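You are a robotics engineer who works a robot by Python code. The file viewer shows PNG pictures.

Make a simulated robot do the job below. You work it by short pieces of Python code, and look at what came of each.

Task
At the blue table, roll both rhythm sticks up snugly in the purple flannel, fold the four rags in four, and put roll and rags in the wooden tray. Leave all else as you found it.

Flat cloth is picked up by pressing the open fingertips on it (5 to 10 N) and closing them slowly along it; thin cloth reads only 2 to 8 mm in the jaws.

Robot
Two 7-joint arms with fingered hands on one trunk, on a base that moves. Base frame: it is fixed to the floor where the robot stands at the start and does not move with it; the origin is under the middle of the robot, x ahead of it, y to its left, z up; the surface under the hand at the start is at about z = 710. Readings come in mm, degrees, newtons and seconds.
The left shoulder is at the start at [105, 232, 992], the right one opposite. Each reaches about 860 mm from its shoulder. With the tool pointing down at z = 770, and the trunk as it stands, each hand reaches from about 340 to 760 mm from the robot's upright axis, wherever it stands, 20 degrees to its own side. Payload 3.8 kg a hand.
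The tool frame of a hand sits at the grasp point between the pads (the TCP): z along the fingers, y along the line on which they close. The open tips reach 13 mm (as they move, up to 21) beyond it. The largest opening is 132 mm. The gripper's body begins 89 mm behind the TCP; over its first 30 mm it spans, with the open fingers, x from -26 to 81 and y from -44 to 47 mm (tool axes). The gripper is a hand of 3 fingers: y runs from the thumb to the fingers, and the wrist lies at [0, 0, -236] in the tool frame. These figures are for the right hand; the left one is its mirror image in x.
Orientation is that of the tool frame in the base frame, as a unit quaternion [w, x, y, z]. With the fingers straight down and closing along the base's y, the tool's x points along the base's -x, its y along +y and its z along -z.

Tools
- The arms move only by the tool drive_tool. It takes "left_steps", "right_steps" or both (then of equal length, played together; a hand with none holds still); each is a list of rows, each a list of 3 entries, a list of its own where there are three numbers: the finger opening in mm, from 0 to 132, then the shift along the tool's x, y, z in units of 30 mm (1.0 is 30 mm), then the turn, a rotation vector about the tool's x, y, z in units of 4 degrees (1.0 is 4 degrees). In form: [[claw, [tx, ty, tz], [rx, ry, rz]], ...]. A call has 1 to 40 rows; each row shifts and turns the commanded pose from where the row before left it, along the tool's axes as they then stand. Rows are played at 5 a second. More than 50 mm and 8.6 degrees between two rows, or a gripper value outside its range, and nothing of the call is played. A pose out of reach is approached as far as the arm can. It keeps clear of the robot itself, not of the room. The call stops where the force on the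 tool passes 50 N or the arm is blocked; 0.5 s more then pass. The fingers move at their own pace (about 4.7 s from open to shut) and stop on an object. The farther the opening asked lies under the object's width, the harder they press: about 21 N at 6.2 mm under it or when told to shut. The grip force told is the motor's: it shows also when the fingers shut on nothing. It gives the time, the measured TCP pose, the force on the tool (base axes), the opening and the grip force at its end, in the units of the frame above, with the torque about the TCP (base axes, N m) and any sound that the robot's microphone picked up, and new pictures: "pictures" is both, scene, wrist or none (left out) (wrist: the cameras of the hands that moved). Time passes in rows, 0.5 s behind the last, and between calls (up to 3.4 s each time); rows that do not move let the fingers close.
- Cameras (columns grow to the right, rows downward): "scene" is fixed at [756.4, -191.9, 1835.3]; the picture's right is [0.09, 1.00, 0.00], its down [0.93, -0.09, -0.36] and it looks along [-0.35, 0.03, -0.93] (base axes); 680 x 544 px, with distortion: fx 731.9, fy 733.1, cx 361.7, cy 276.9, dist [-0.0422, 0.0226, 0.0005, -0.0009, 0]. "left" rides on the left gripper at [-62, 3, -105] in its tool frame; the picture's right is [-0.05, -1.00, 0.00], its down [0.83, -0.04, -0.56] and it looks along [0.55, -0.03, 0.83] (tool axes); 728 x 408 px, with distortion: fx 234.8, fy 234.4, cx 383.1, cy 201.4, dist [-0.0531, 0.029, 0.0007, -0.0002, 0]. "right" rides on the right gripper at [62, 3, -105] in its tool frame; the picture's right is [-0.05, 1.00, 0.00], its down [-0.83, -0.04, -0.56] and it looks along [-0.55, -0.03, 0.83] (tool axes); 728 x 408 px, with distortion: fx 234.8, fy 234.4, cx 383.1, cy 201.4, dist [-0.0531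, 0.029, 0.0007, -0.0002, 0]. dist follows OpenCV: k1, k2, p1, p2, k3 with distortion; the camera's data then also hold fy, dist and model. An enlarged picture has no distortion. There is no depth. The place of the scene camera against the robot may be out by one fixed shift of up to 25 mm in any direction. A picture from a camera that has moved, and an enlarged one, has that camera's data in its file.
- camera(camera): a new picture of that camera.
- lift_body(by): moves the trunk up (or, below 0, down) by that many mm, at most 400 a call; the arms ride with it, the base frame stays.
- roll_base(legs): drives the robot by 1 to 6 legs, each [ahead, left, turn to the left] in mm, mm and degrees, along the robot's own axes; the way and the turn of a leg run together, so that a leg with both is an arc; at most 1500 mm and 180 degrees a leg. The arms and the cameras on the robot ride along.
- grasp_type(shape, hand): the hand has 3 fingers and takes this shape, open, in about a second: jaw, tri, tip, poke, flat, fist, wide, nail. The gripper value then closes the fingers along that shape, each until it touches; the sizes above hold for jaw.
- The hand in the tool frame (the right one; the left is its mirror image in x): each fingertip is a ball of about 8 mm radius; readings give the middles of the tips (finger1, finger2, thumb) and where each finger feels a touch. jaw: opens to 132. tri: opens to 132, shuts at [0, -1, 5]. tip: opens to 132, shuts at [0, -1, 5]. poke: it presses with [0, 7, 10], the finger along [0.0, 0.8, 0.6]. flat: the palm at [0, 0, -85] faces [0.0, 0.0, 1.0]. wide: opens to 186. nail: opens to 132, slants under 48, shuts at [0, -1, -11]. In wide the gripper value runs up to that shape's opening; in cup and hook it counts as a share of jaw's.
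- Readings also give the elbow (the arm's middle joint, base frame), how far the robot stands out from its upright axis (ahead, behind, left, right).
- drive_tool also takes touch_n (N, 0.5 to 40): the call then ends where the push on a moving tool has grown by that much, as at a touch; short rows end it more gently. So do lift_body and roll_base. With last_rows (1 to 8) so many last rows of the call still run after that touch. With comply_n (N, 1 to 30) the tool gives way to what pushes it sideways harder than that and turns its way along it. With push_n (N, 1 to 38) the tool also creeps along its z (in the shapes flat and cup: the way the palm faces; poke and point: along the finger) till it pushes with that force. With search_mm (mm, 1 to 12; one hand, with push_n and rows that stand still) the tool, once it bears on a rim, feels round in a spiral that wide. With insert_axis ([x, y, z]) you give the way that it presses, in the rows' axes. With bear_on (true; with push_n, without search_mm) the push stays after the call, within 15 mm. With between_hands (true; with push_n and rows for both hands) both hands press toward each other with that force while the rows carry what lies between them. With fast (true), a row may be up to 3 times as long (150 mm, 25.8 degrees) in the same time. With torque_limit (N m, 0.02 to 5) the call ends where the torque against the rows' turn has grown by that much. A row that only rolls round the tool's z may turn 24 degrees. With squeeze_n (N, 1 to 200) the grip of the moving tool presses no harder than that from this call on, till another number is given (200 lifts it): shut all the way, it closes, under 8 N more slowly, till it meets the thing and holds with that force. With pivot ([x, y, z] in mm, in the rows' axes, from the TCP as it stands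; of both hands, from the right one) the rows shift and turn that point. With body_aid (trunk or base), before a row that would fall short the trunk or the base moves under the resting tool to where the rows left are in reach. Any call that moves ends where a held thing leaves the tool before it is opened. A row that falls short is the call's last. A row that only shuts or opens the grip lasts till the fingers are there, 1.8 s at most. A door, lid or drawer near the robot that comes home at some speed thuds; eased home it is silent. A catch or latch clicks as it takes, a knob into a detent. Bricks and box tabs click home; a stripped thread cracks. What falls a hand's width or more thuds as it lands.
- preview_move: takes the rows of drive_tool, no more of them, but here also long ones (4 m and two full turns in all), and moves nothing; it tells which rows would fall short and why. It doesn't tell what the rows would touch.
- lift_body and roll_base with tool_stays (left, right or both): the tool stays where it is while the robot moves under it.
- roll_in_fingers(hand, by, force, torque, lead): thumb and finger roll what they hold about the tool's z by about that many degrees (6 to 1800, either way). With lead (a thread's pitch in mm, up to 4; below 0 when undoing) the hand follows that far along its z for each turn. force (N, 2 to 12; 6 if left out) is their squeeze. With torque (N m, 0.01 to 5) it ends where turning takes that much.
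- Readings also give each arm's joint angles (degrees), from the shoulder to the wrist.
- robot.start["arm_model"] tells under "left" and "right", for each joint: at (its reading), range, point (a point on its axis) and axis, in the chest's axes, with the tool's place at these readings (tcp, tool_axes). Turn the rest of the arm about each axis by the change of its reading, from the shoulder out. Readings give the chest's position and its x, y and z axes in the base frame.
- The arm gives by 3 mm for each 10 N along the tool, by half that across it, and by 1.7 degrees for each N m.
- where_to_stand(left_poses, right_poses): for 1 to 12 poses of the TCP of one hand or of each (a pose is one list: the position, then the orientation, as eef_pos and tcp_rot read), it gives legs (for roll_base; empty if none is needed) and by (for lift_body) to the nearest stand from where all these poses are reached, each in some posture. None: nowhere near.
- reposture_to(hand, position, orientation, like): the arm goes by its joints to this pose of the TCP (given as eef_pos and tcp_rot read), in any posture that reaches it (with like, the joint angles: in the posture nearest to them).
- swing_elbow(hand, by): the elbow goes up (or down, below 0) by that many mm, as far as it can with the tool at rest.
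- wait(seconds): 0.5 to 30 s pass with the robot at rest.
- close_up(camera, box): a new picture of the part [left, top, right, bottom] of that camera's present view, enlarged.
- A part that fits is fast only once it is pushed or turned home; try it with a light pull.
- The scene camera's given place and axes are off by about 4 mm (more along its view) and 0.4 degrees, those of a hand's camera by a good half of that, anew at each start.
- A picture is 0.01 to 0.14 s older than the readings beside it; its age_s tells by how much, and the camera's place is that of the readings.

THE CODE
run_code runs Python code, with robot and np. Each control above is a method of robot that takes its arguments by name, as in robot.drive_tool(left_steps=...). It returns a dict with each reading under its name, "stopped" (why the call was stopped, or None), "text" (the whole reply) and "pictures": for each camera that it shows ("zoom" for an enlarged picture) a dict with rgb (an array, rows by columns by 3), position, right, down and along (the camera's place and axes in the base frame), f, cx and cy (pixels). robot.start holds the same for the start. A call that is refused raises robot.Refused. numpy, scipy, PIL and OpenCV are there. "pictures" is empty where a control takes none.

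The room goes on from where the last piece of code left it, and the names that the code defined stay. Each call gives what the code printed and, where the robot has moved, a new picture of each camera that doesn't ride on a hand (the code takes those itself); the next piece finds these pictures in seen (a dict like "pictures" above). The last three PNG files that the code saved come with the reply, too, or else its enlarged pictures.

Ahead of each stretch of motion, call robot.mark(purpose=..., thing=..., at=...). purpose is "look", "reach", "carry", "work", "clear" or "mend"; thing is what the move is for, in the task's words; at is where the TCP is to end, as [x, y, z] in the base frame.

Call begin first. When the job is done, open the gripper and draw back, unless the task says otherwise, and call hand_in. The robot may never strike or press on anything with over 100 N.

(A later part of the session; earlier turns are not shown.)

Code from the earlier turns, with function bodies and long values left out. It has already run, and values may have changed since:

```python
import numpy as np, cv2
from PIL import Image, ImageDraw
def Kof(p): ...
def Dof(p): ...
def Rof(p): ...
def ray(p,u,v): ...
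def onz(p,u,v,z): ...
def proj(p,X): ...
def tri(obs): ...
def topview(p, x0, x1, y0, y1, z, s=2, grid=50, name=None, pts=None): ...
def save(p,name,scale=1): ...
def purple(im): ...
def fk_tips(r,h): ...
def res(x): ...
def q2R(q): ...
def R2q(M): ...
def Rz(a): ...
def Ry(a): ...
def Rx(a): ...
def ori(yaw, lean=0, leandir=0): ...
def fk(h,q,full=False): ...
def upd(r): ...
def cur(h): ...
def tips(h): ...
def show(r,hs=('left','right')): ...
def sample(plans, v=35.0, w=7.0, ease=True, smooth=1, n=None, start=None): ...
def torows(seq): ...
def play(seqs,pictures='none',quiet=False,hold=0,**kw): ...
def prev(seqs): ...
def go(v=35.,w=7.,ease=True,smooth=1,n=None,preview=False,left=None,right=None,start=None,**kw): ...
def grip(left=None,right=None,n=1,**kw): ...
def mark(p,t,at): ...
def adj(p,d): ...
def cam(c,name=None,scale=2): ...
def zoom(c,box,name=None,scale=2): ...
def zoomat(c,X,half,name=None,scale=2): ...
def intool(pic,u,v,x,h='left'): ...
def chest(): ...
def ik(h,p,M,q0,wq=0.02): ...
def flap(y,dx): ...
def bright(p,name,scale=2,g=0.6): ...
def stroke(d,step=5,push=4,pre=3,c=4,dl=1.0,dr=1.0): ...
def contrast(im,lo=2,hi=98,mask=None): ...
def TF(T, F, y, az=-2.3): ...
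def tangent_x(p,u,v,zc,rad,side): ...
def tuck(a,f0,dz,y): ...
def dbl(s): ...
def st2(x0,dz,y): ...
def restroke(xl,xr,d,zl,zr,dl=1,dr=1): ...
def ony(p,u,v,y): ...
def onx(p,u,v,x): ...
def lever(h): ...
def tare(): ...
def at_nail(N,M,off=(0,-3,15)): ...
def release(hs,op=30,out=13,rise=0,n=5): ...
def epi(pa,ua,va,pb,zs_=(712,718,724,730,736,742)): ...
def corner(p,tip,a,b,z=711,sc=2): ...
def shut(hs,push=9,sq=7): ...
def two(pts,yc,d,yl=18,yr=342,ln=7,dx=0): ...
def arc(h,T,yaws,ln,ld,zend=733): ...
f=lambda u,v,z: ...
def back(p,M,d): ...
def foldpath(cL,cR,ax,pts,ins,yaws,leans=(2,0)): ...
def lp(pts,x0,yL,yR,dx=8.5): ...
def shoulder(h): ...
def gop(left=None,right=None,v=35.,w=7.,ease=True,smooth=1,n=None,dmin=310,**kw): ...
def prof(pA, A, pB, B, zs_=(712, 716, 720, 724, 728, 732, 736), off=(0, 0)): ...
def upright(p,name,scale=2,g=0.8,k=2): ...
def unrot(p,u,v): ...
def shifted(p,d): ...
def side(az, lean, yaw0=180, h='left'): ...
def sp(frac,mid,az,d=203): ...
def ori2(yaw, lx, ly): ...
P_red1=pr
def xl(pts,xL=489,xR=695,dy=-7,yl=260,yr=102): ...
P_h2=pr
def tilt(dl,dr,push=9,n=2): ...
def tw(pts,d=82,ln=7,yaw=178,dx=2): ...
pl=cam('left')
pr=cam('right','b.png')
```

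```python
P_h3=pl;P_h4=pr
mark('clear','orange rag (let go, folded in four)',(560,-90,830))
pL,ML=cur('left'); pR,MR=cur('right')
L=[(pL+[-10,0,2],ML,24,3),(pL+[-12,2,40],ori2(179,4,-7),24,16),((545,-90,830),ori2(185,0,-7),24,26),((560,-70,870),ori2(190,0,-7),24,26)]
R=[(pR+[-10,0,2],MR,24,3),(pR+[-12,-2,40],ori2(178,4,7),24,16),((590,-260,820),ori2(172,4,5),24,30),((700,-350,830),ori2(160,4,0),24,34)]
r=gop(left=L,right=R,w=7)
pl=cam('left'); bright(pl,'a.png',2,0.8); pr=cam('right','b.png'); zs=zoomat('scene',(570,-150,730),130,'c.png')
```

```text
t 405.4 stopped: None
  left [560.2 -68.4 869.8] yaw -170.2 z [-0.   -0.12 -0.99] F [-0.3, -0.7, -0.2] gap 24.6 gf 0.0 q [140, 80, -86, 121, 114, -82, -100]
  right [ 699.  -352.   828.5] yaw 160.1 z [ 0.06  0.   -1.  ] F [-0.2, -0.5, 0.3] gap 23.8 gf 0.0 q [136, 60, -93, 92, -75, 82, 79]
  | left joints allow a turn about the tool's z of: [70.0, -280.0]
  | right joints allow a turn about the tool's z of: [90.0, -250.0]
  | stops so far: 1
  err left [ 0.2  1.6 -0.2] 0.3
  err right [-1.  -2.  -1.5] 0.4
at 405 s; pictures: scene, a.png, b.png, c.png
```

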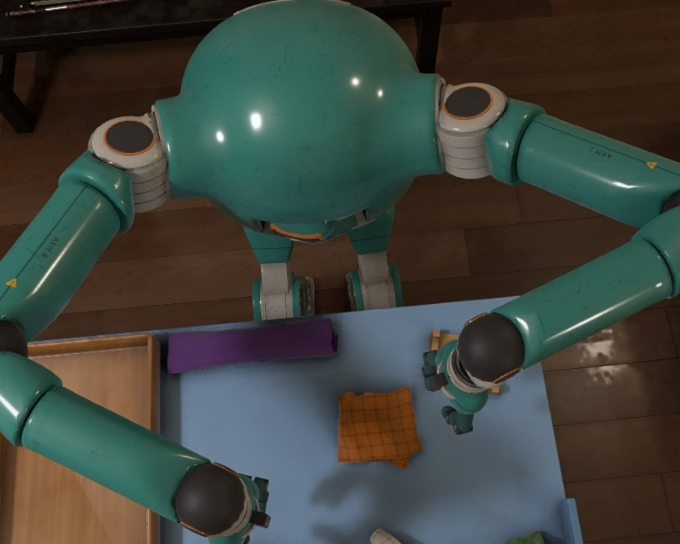

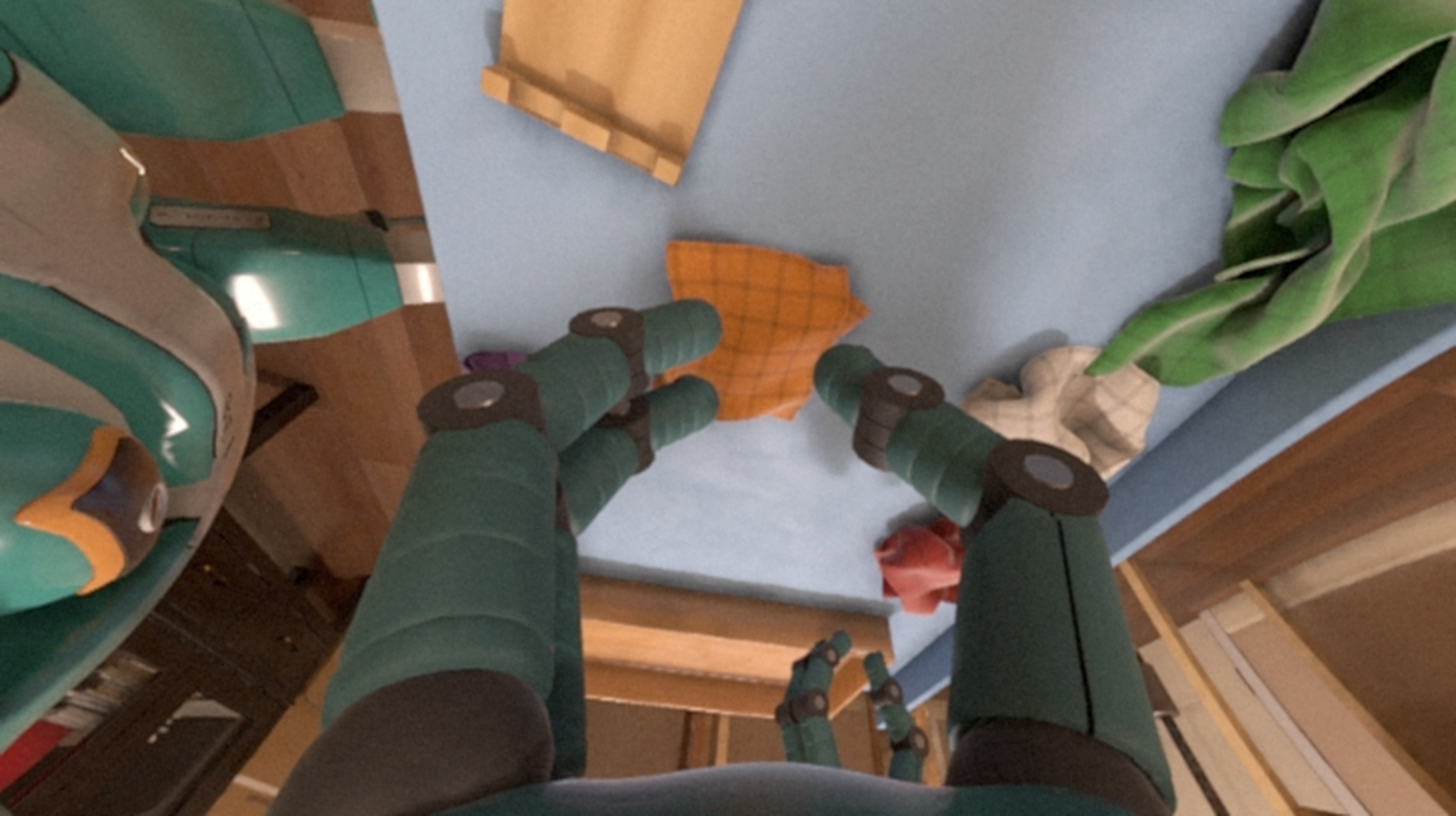

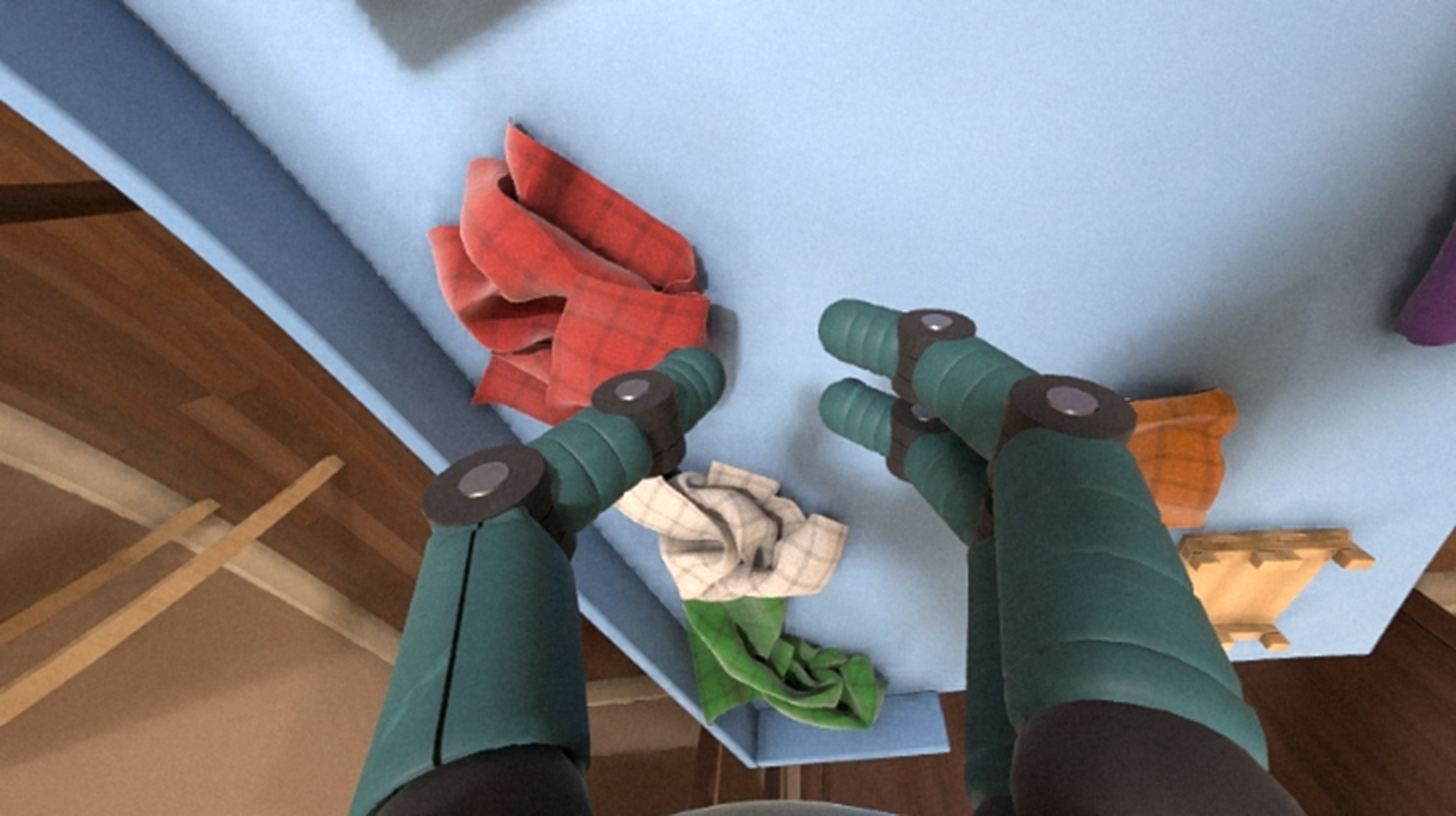

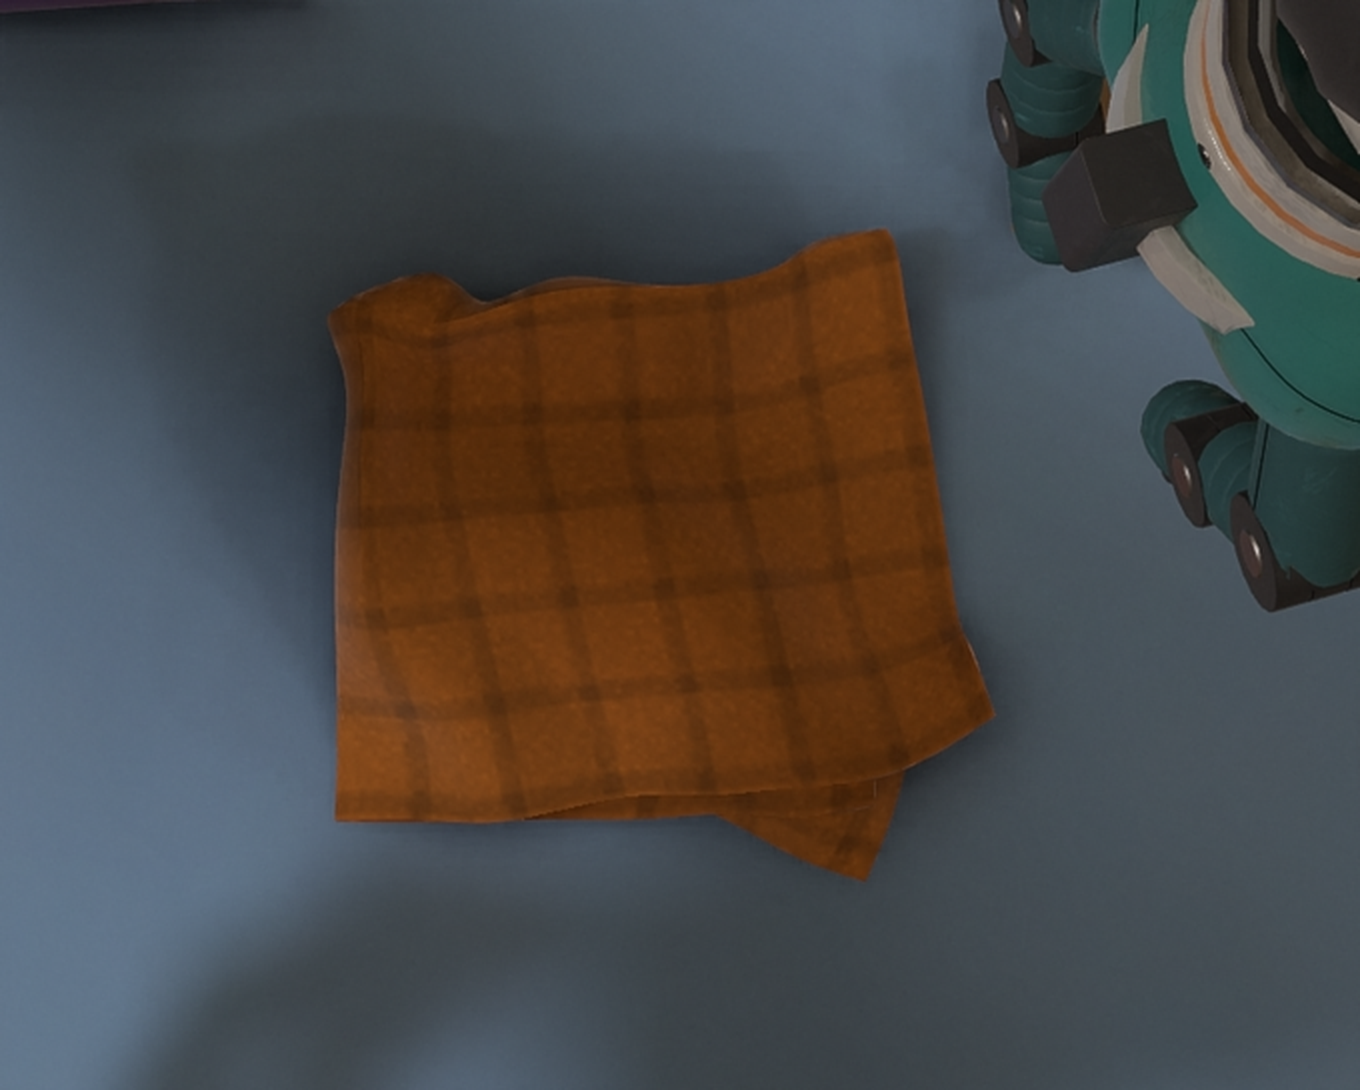

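```python
P_h5=pl;P_h6=pr
S=shifted(zs,(1,2,0))
for a,b in [((995,715),(848,267)),((866,880),(868,313)),((888,232),(668,241)),((337,822),(792,419))]:
    X,e=tri([(S,a[0]/2,a[1]/2),(pl,b[0]/2,b[1]/2)]); print(X.round(1),e)
zr_a=zoom('right',[190,40,400,230]); bright(zr_a,'a.png',2,0.9); print(zr_a['rgb'].shape)
bright(P_red1,'b.png',2,1.0)
```

```text
[607.3 -92.2 725.7] [0.8, 0.8]
[ 632.7 -120.8  714.3] [2.4, 2.4]
[ 511.7 -100.4  726.3] [1.3, 1.3]
[ 611.1 -219.9  710.7] [1.9, 1.9]
(409, 728, 3)
at 405 s; pictures: a.png, b.png
```

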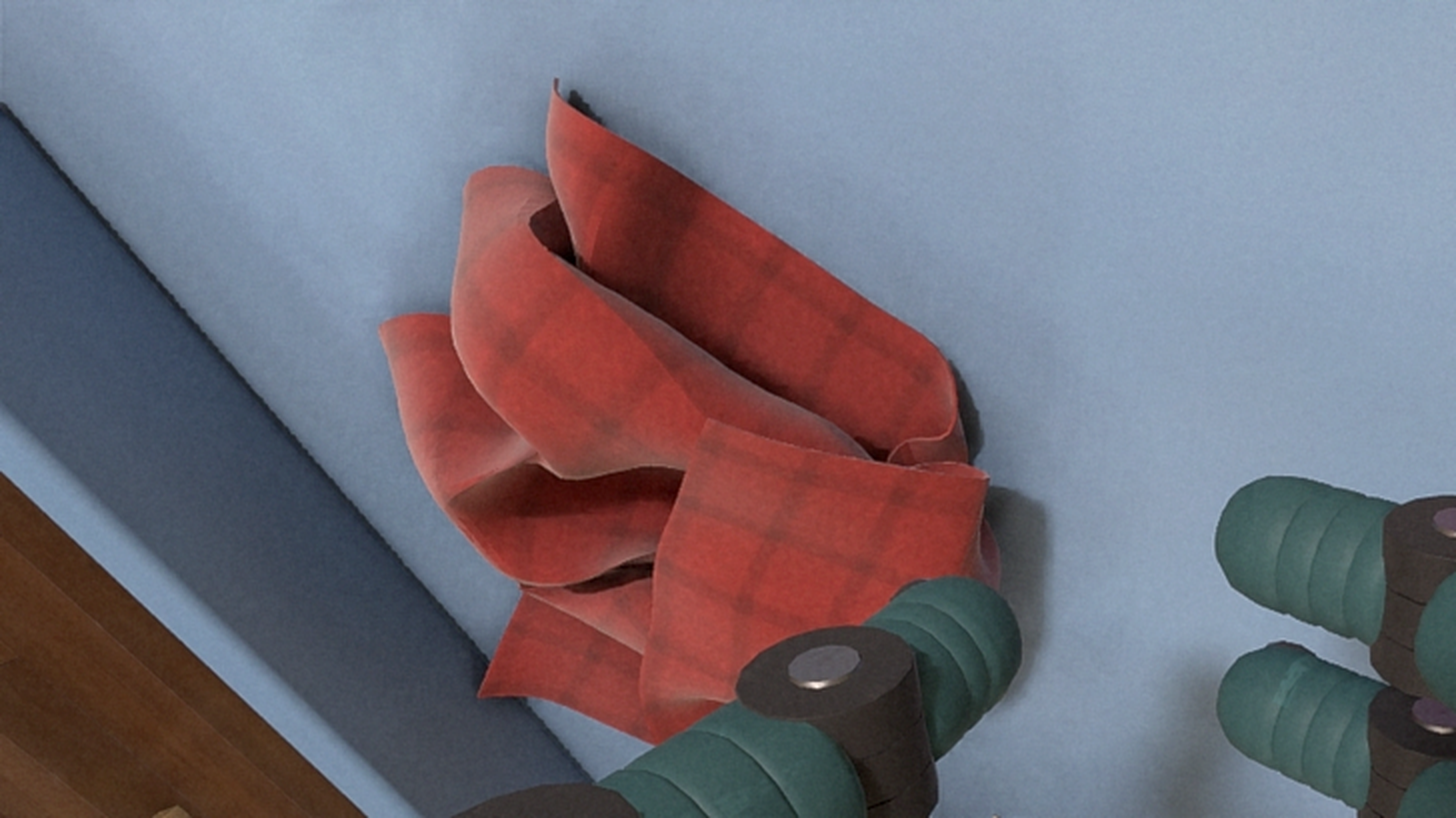

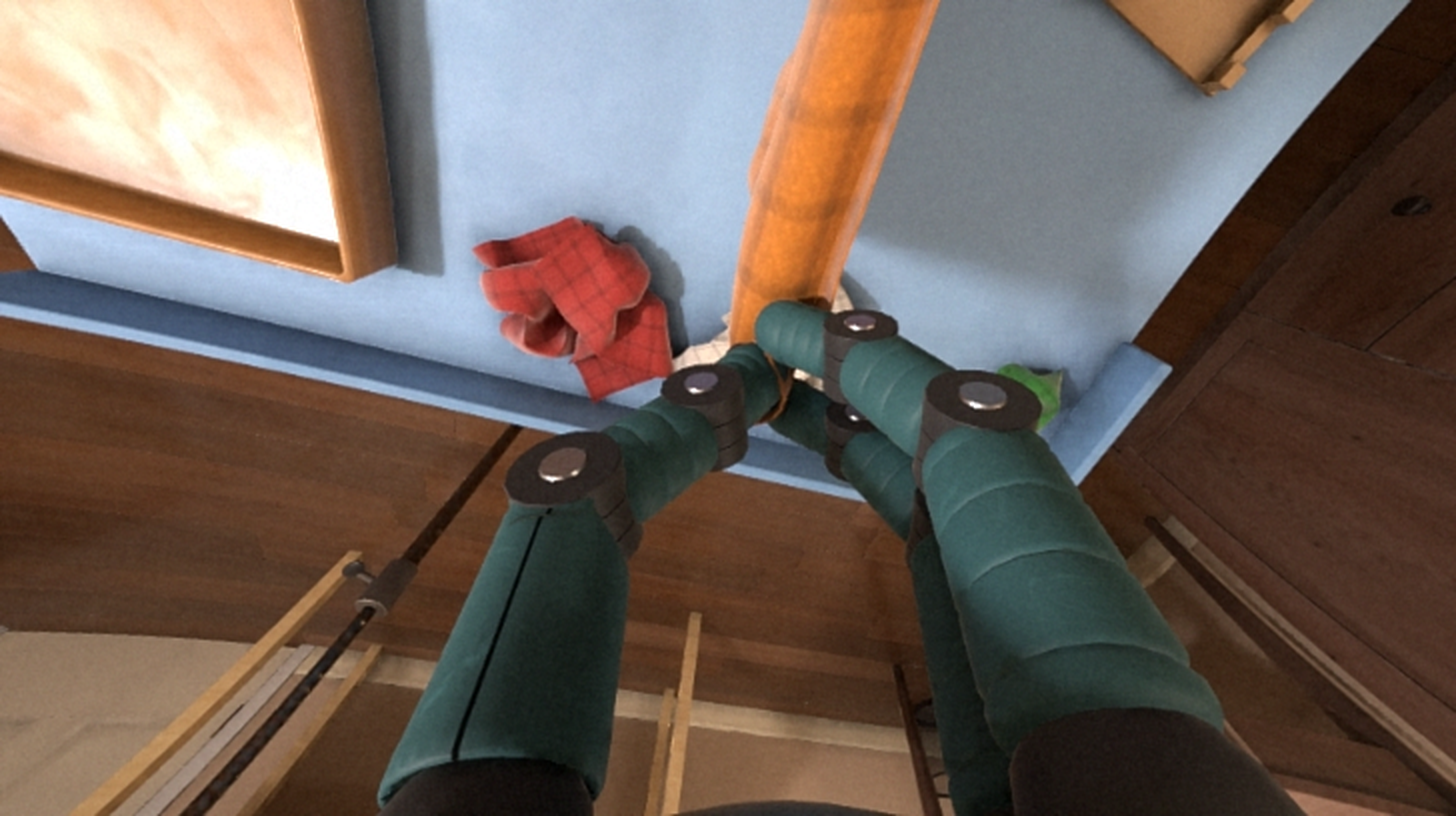

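```python
def T(*obs):
    X,e=tri([(p,u/2,v/2) for p,u,v in obs]); return X.round(1),e
print('right tip',T((P_h2,383,233),(zr_a,556,80),(P_red1,472,249)))
print('top corner',T((P_h2,479,357),(zr_a,708,419),(P_red1,537,262)))
print('bend',T((P_h2,617,342),(zr_a,988,478),(P_red1,585,222)))
print('back',T((zr_a,478,697),(P_red1,597,400)))
print('fold r',T((P_h2,352,357),(zr_a,380,327),(P_red1,503,322)))
def crop(p,box,name,s=4):
    I=Image.fromarray(p['rgb']).crop([b//2 for b in box]); I.resize((I.width*s*2,I.height*s*2),Image.LANCZOS).save(name)
crop(P_h2,(330,200,690,480),'a.png',3); crop(P_red1,(440,190,720,420),'b.png',4)
zl=zoomat('left',(790,-360,730),110); bright(zl,'c.png',2,0.7)
```

```text
right tip (array([ 780.6, -442.7,  716.1]), [1.3, 0.9, 2.0])
top corner (array([ 769. , -381.8,  753.5]), [3.6, 2.9, 6.4])
bend (array([ 730.8, -349.7,  742.2]), [0.3, 0.6, 0.3])
back (array([ 893.4, -336.6,  720.8]), [3.8, 3.8])
fold r (array([ 834.5, -418.5,  729. ]), [2.6, 4.4, 7.0])
at 405 s; pictures: a.png, b.png, c.png
```

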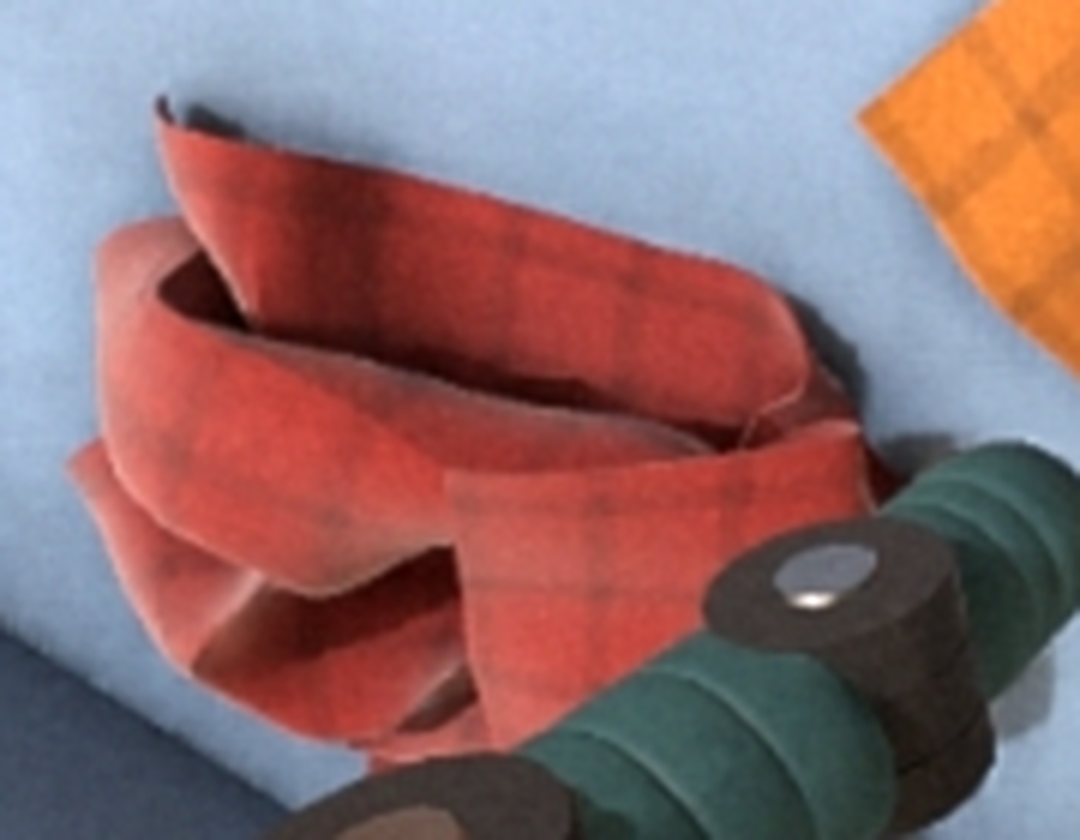

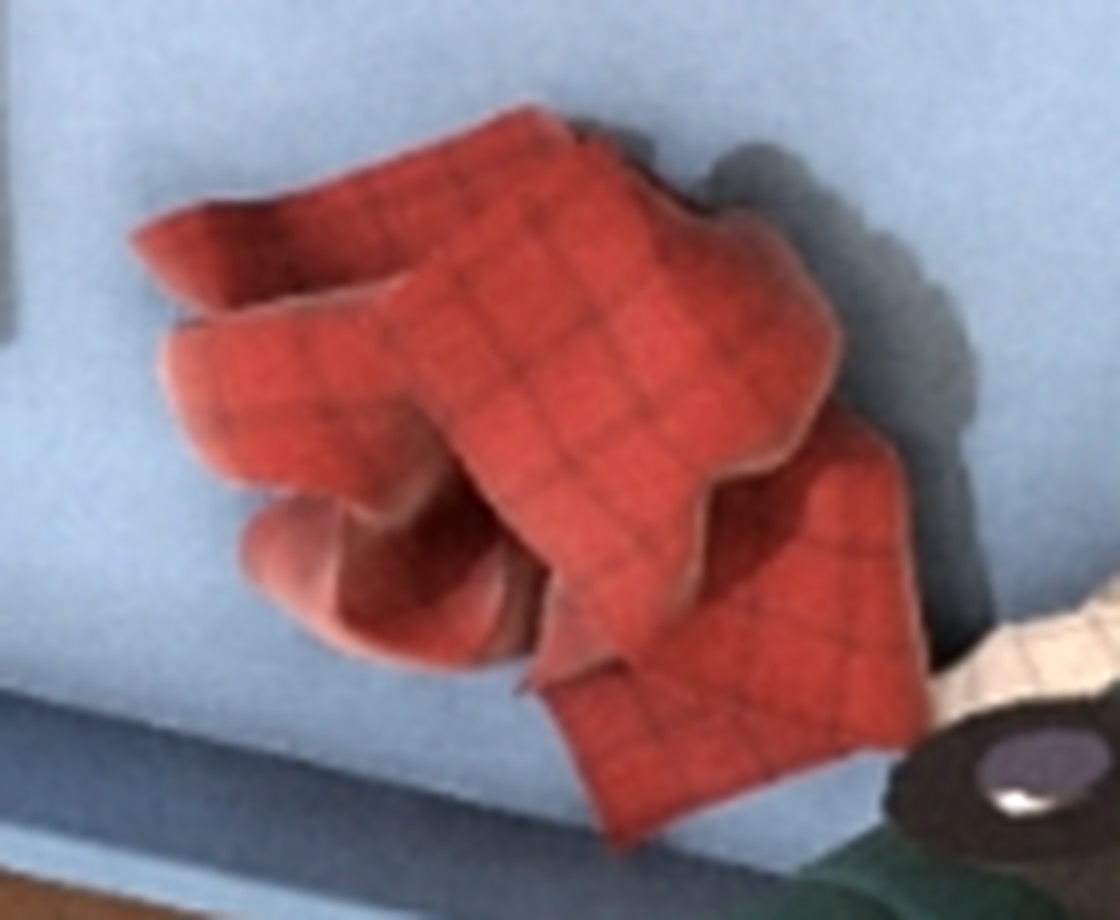

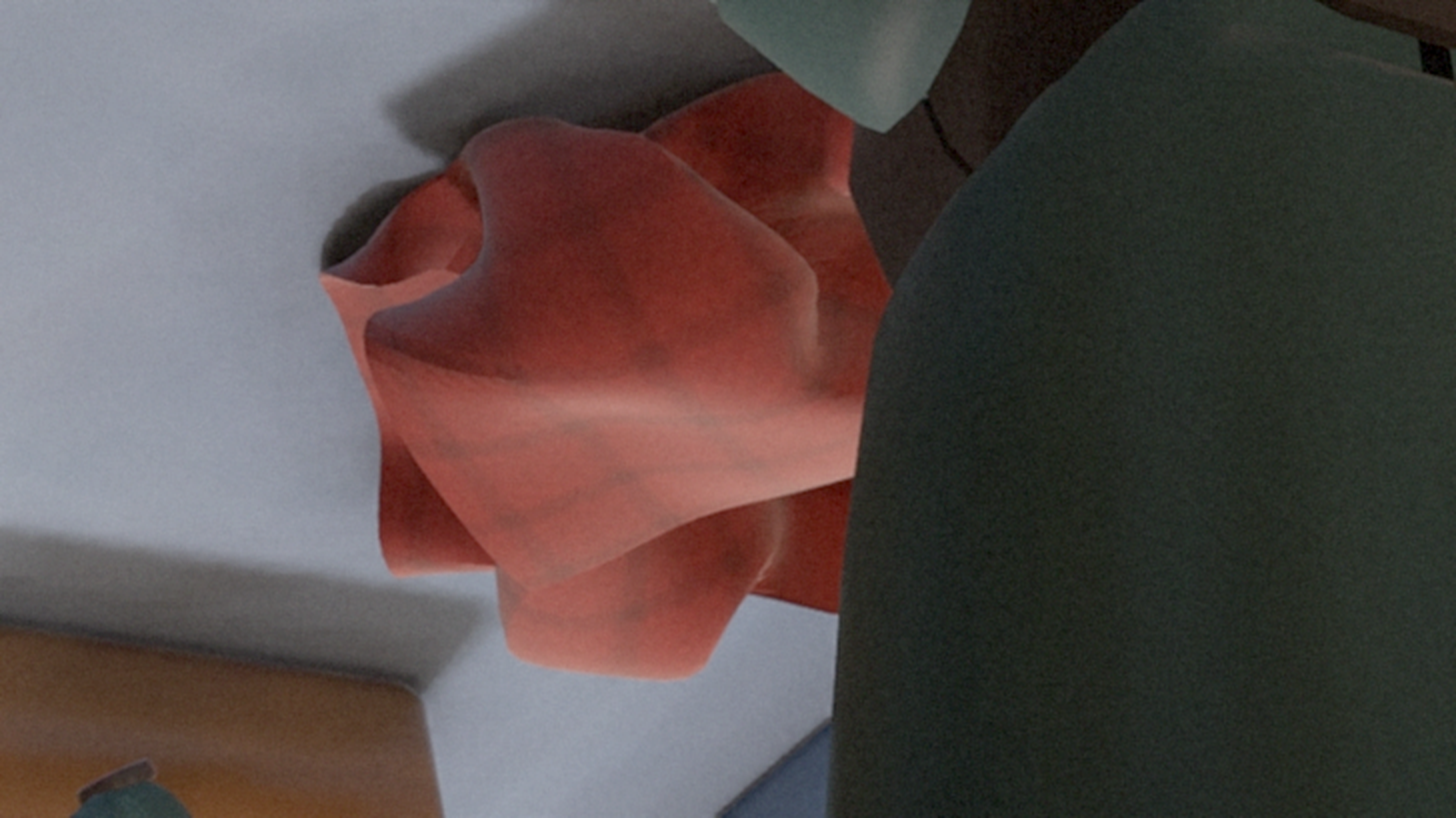

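```python
mark('reach','red rag (corner)',(768,-428,785))
r=gop(right=[((745,-400,815),ori(190),24),((768,-428,785),ori(212),24)],v=30,w=8)
pr=cam('right','b.png'); zr_b=zoomat('right',(772,-425,722),60); bright(zr_b,'a.png',2,0.9)
zl=zoomat('left',(775,-420,730),70); bright(zl,'c.png',2,0.7)
```

```text
t 407.5 stopped: None
  right [ 768.3 -427.8  785.1] yaw -147.9 z [-0. -0. -1.] F [-0.1, -0.4, 0.2] gap 23.8 gf 0.0 q [127, 58, -91, 70, -76, 84, 6]
  | right joints allow a turn about the tool's z of: [170.0, -180.0]
  | stops so far: 1
at 407 s; pictures: scene, b.png, a.png, c.png
```

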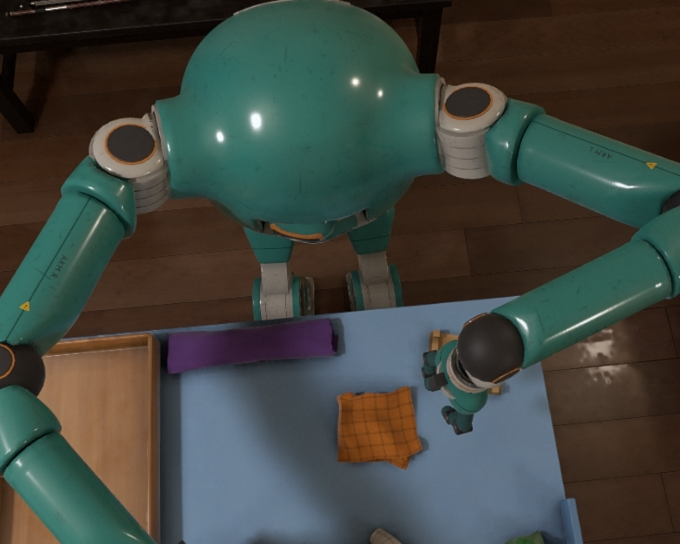

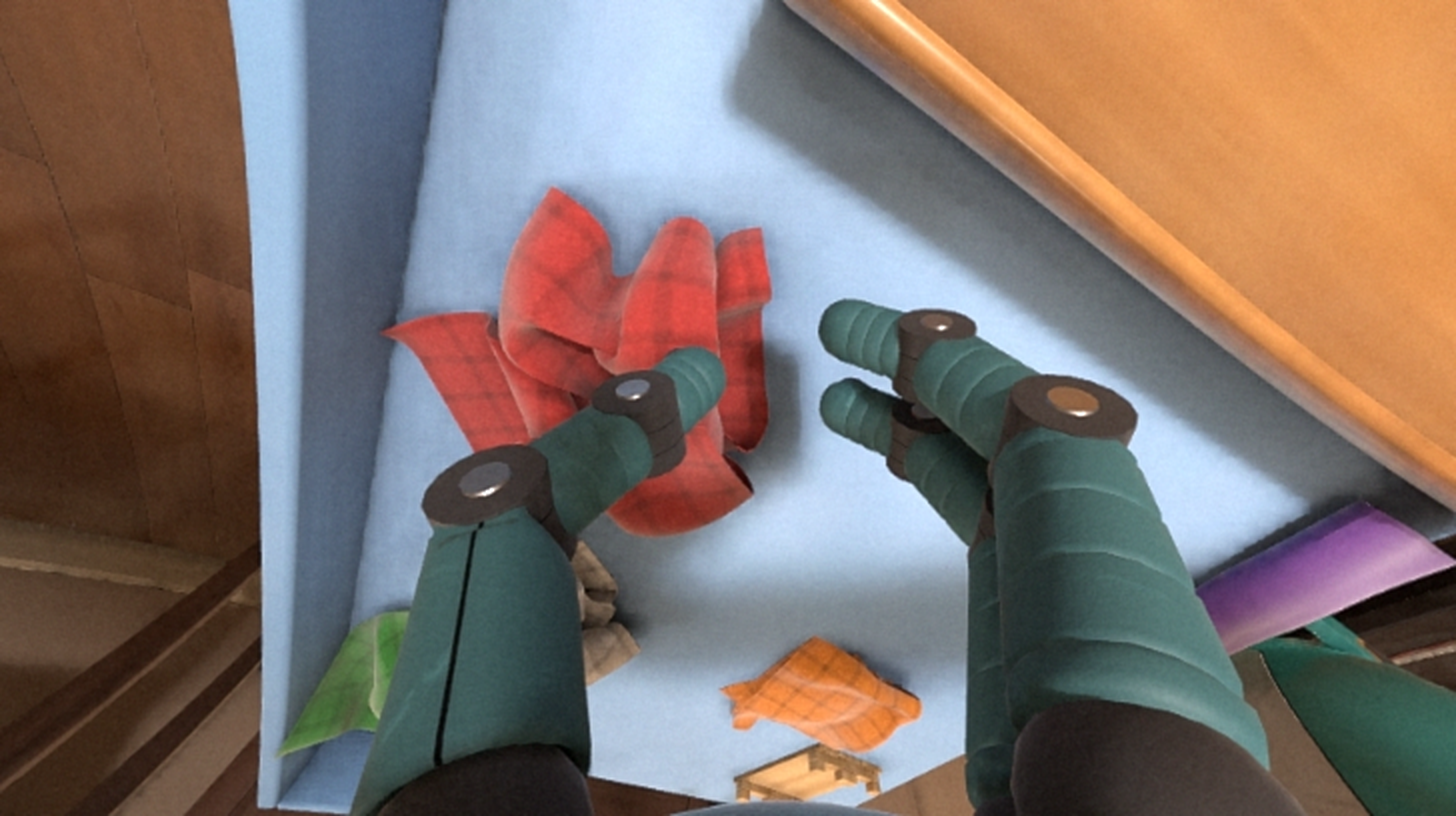

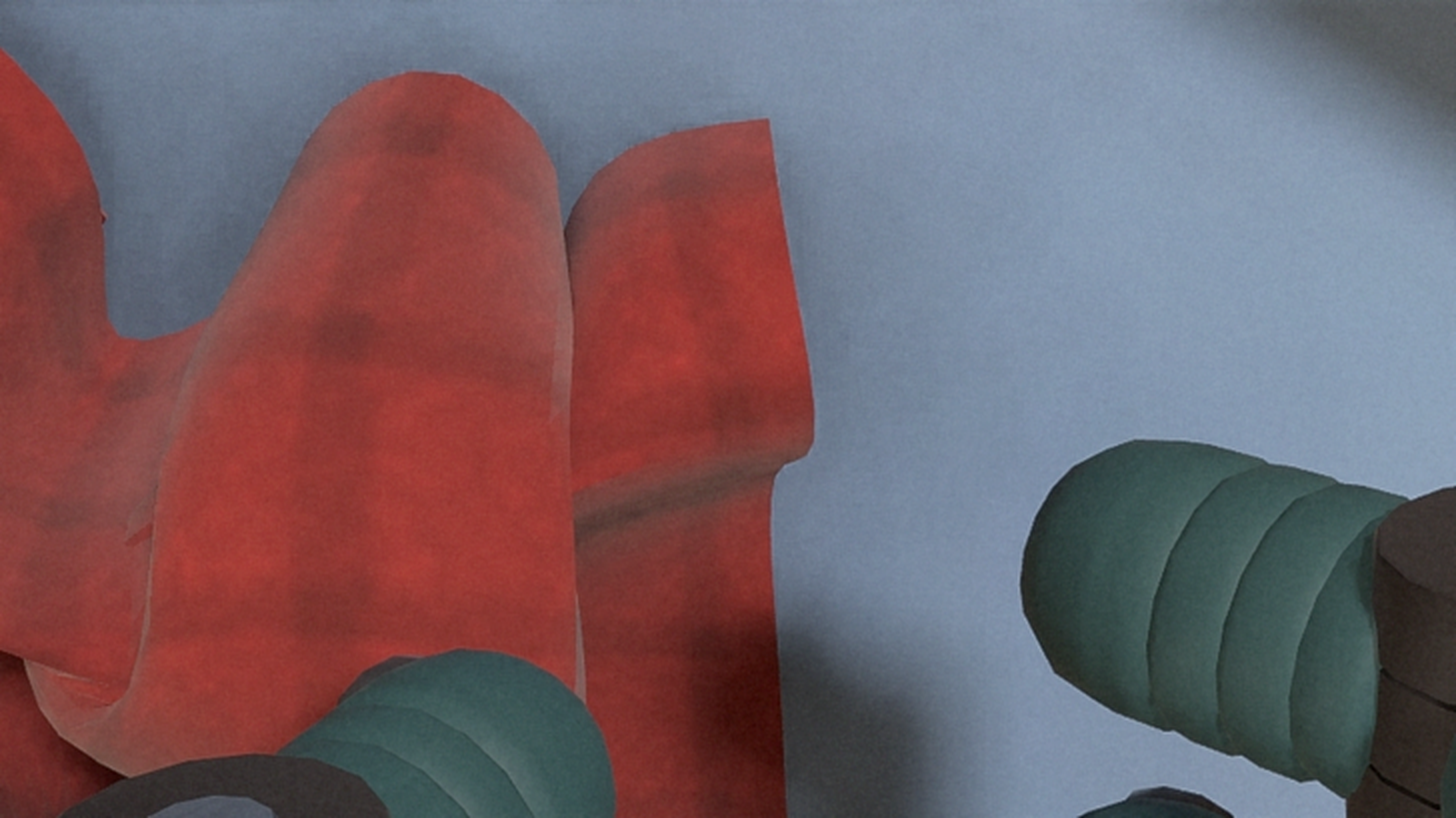

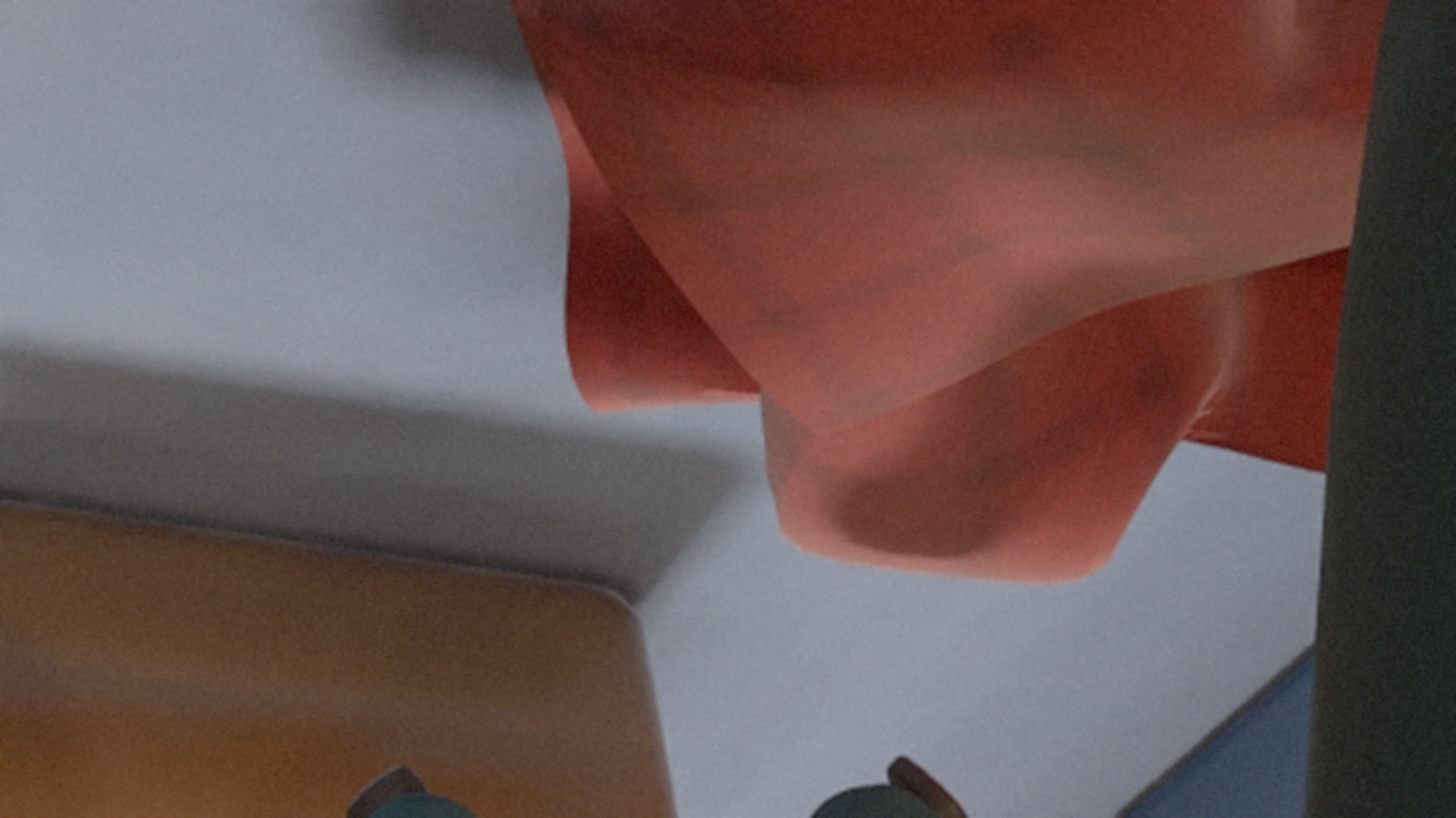

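```python
P_h7=pr
print('right tip',T((zr_a,556,80),(zr_b,768,120)))
print('hump',T((zr_a,560,100),(zr_b,812,445)), T((zr_a,600,125),(zr_b,812,445)))
print('c3',T((zr_a,380,327),(pr,552,187)), T((P_h2,353,355),(pr,552,187)))
print('back',T((zr_a,478,697),(pr,383,332)))
print('top',T((P_h2,479,358),(zr_a,708,419),(P_red1,533,268)),T((zr_a,708,419),(shifted(zl,(6,-10,0)),820,432)))
print('ridge end',T((zr_a,490,167),(zr_b,430,72)))
z5=zoom('right',[180,80,400,290]); bright(z5,'a.png',2,0.9)
z6=zoom('right',[225,85,335,190]); bright(z6,'b.png',2,0.9)
```

```text
right tip (array([ 781.1, -444.9,  714.5]), [1.3, 1.3])
hump (array([ 768.8, -435.1,  744. ]), [1.8, 1.8]) (array([ 767.9, -431.5,  736.4]), [0.5, 0.5])
c3 (array([ 850.9, -422.8,  714.3]), [0.4, 0.4]) (array([ 850.8, -422.9,  714.7]), [0.4, 0.4])
back (array([ 894.9, -339.3,  722.2]), [1.5, 1.5])
top (array([ 771.3, -382.4,  753. ]), [2.2, 1.1, 3.1]) (array([ 766.7, -384.5,  757.1]), [2.6, 2.6])
ridge end (array([ 805.5, -436.7,  714.2]), [0.8, 0.8])
at 407 s; pictures: a.png, b.png
```

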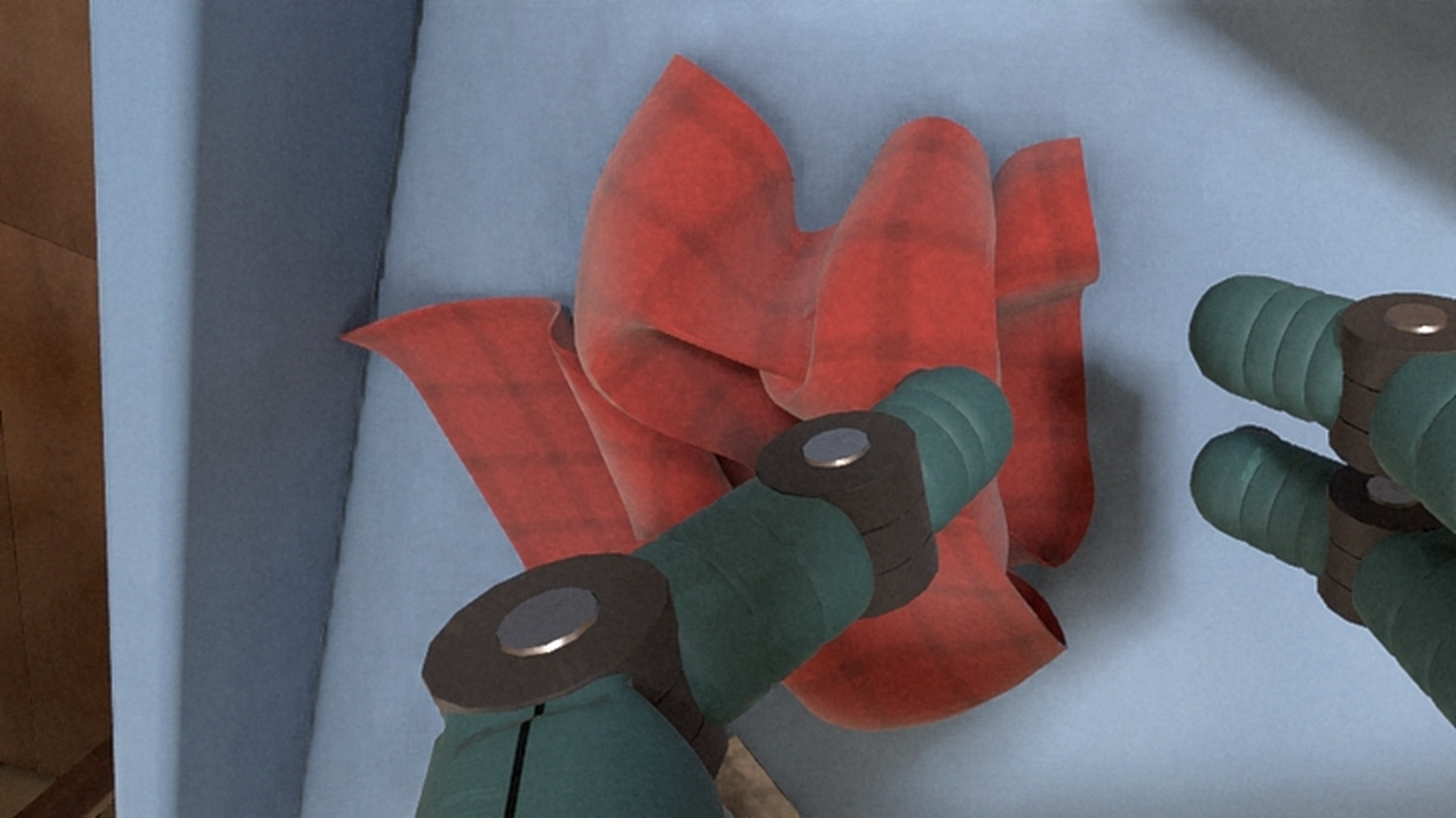

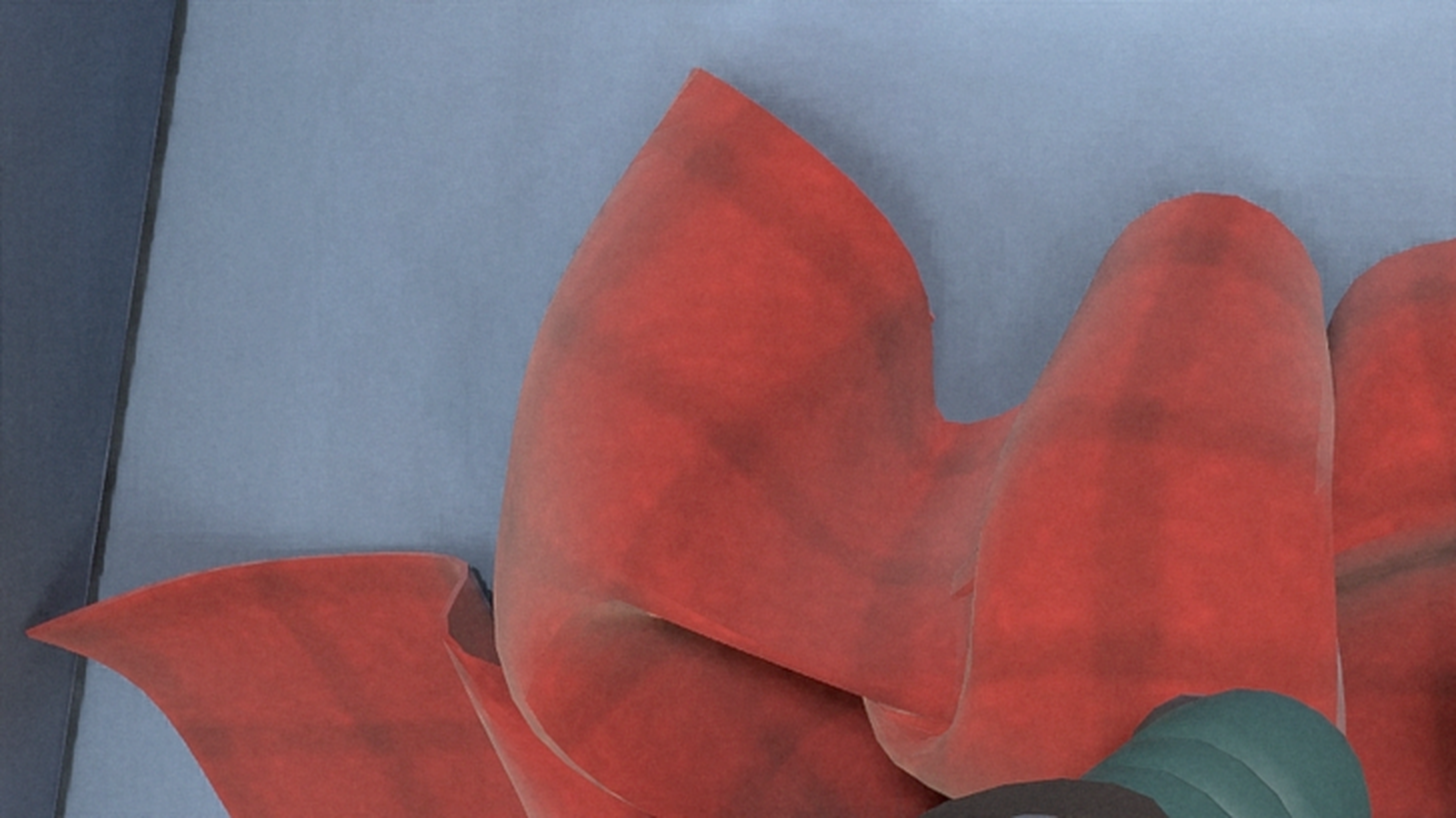

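```python
for uv in [(790,8),(1100,240),(1440,505)]: print('rim',onz(pr,uv[0]/2,uv[1]/2,756).round(1))
print('band bend',T((zr_a,940,350),(z5,1075,562)), 'flap bend',T((zr_a,988,478),(z5,1066,645)))
H=np.array([768,-432,737.]); n_=np.array([np.cos(np.radians(32)),np.sin(np.radians(32)),0]); e_=np.array([-n_[1],n_[0],0])
M=ori(212,28,32)
def P(nn,ee,z): q=H+nn*n_+ee*e_; q[2]=z; return q
for nn,z in [(-8,752),(-5,736),(7,734)]:
    p=P(nn,-3,z); print(p.round(1),[(p+M@np.array(v)).round(0) for v in ([12,16,5],[-12,16,5],[0,-16,4],[12,60,-50])])
r=go(right=[(P(-10,-3,756),M,16),(P(-5,-3,736),M,16),(P(7,-3,734),M,16)],v=15,preview=True)
```

```text
rim [ 802.  -499.4  756. ]
rim [ 699.9 -498.7  756. ]
rim [ 500.3 -491.2  756. ]
band bend (array([ 735.6, -370.1,  729. ]), [4.4, 4.4]) flap bend (array([ 731.9, -349.5,  739.3]), [0.9, 0.9])
[ 762.8 -438.8  752. ] [array([ 759., -455.,  740.]), array([ 746., -435.,  740.]), array([ 776., -430.,  756.]), array([ 704., -489.,  768.])]
[ 765.3 -437.2  736. ] [array([ 762., -454.,  724.]), array([ 749., -433.,  724.]), array([ 779., -429.,  740.]), array([ 707., -488.,  752.])]
[ 775.5 -430.8  734. ] [array([ 772., -447.,  722.]), array([ 759., -427.,  722.]), array([ 789., -422.,  738.]), array([ 717., -482.,  750.])]
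preview: every row is in reach
right fingertips at the last pose, as now bent (base frame): [[769.0, -449.0, 720.0], [756.0, -428.0, 720.0], [793.0, -420.0, 741.0]]
at 407 s; pictures: scene
```

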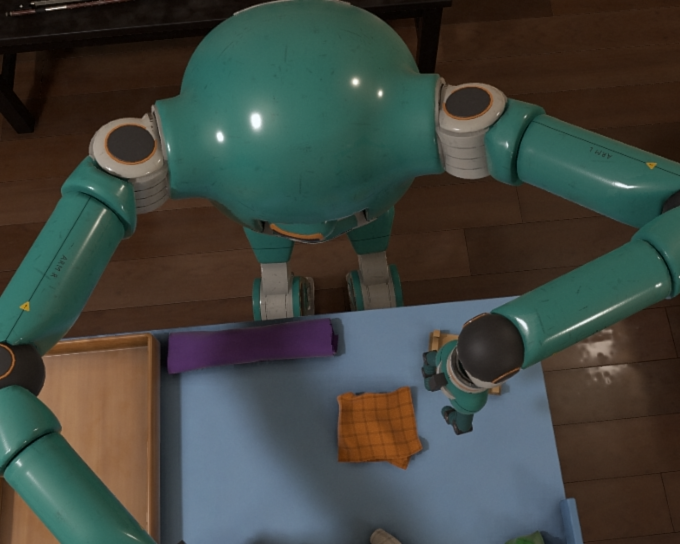

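```python
M=ori(198,28,18)
mark('reach','red rag (corner)',P(-4,-3,736))
r=gop(right=[(P(-10,-3,758),M,16,15),(P(-4,-3,736),M,16,10)],w=7)
zr_b=zoomat('right',cur('right')[0],55); bright(zr_b,'a.png',2,0.9); print(tips('right').round(1))
zl=zoomat('left',(765,-420,730),70); bright(zl,'c.png',2,0.7)
```

```text
t 409.4 stopped: None
  right [ 766.3 -436.3  735.9] yaw -162.1 z [ 0.45  0.14 -0.88] F [-0.2, -0.5, 0.5] gap 15.6 gf 0.1 q [119, 76, -93, 103, -104, 51, 44]
  | right joints allow a turn about the tool's z of: [130.0, -220.0]
  | stops so far: 1
[[ 758.9 -450.9  724.1]
 [ 751.9 -428.1  723.2]
 [ 782.1 -430.8  740.9]]
at 409 s; pictures: scene, a.png, c.png
```

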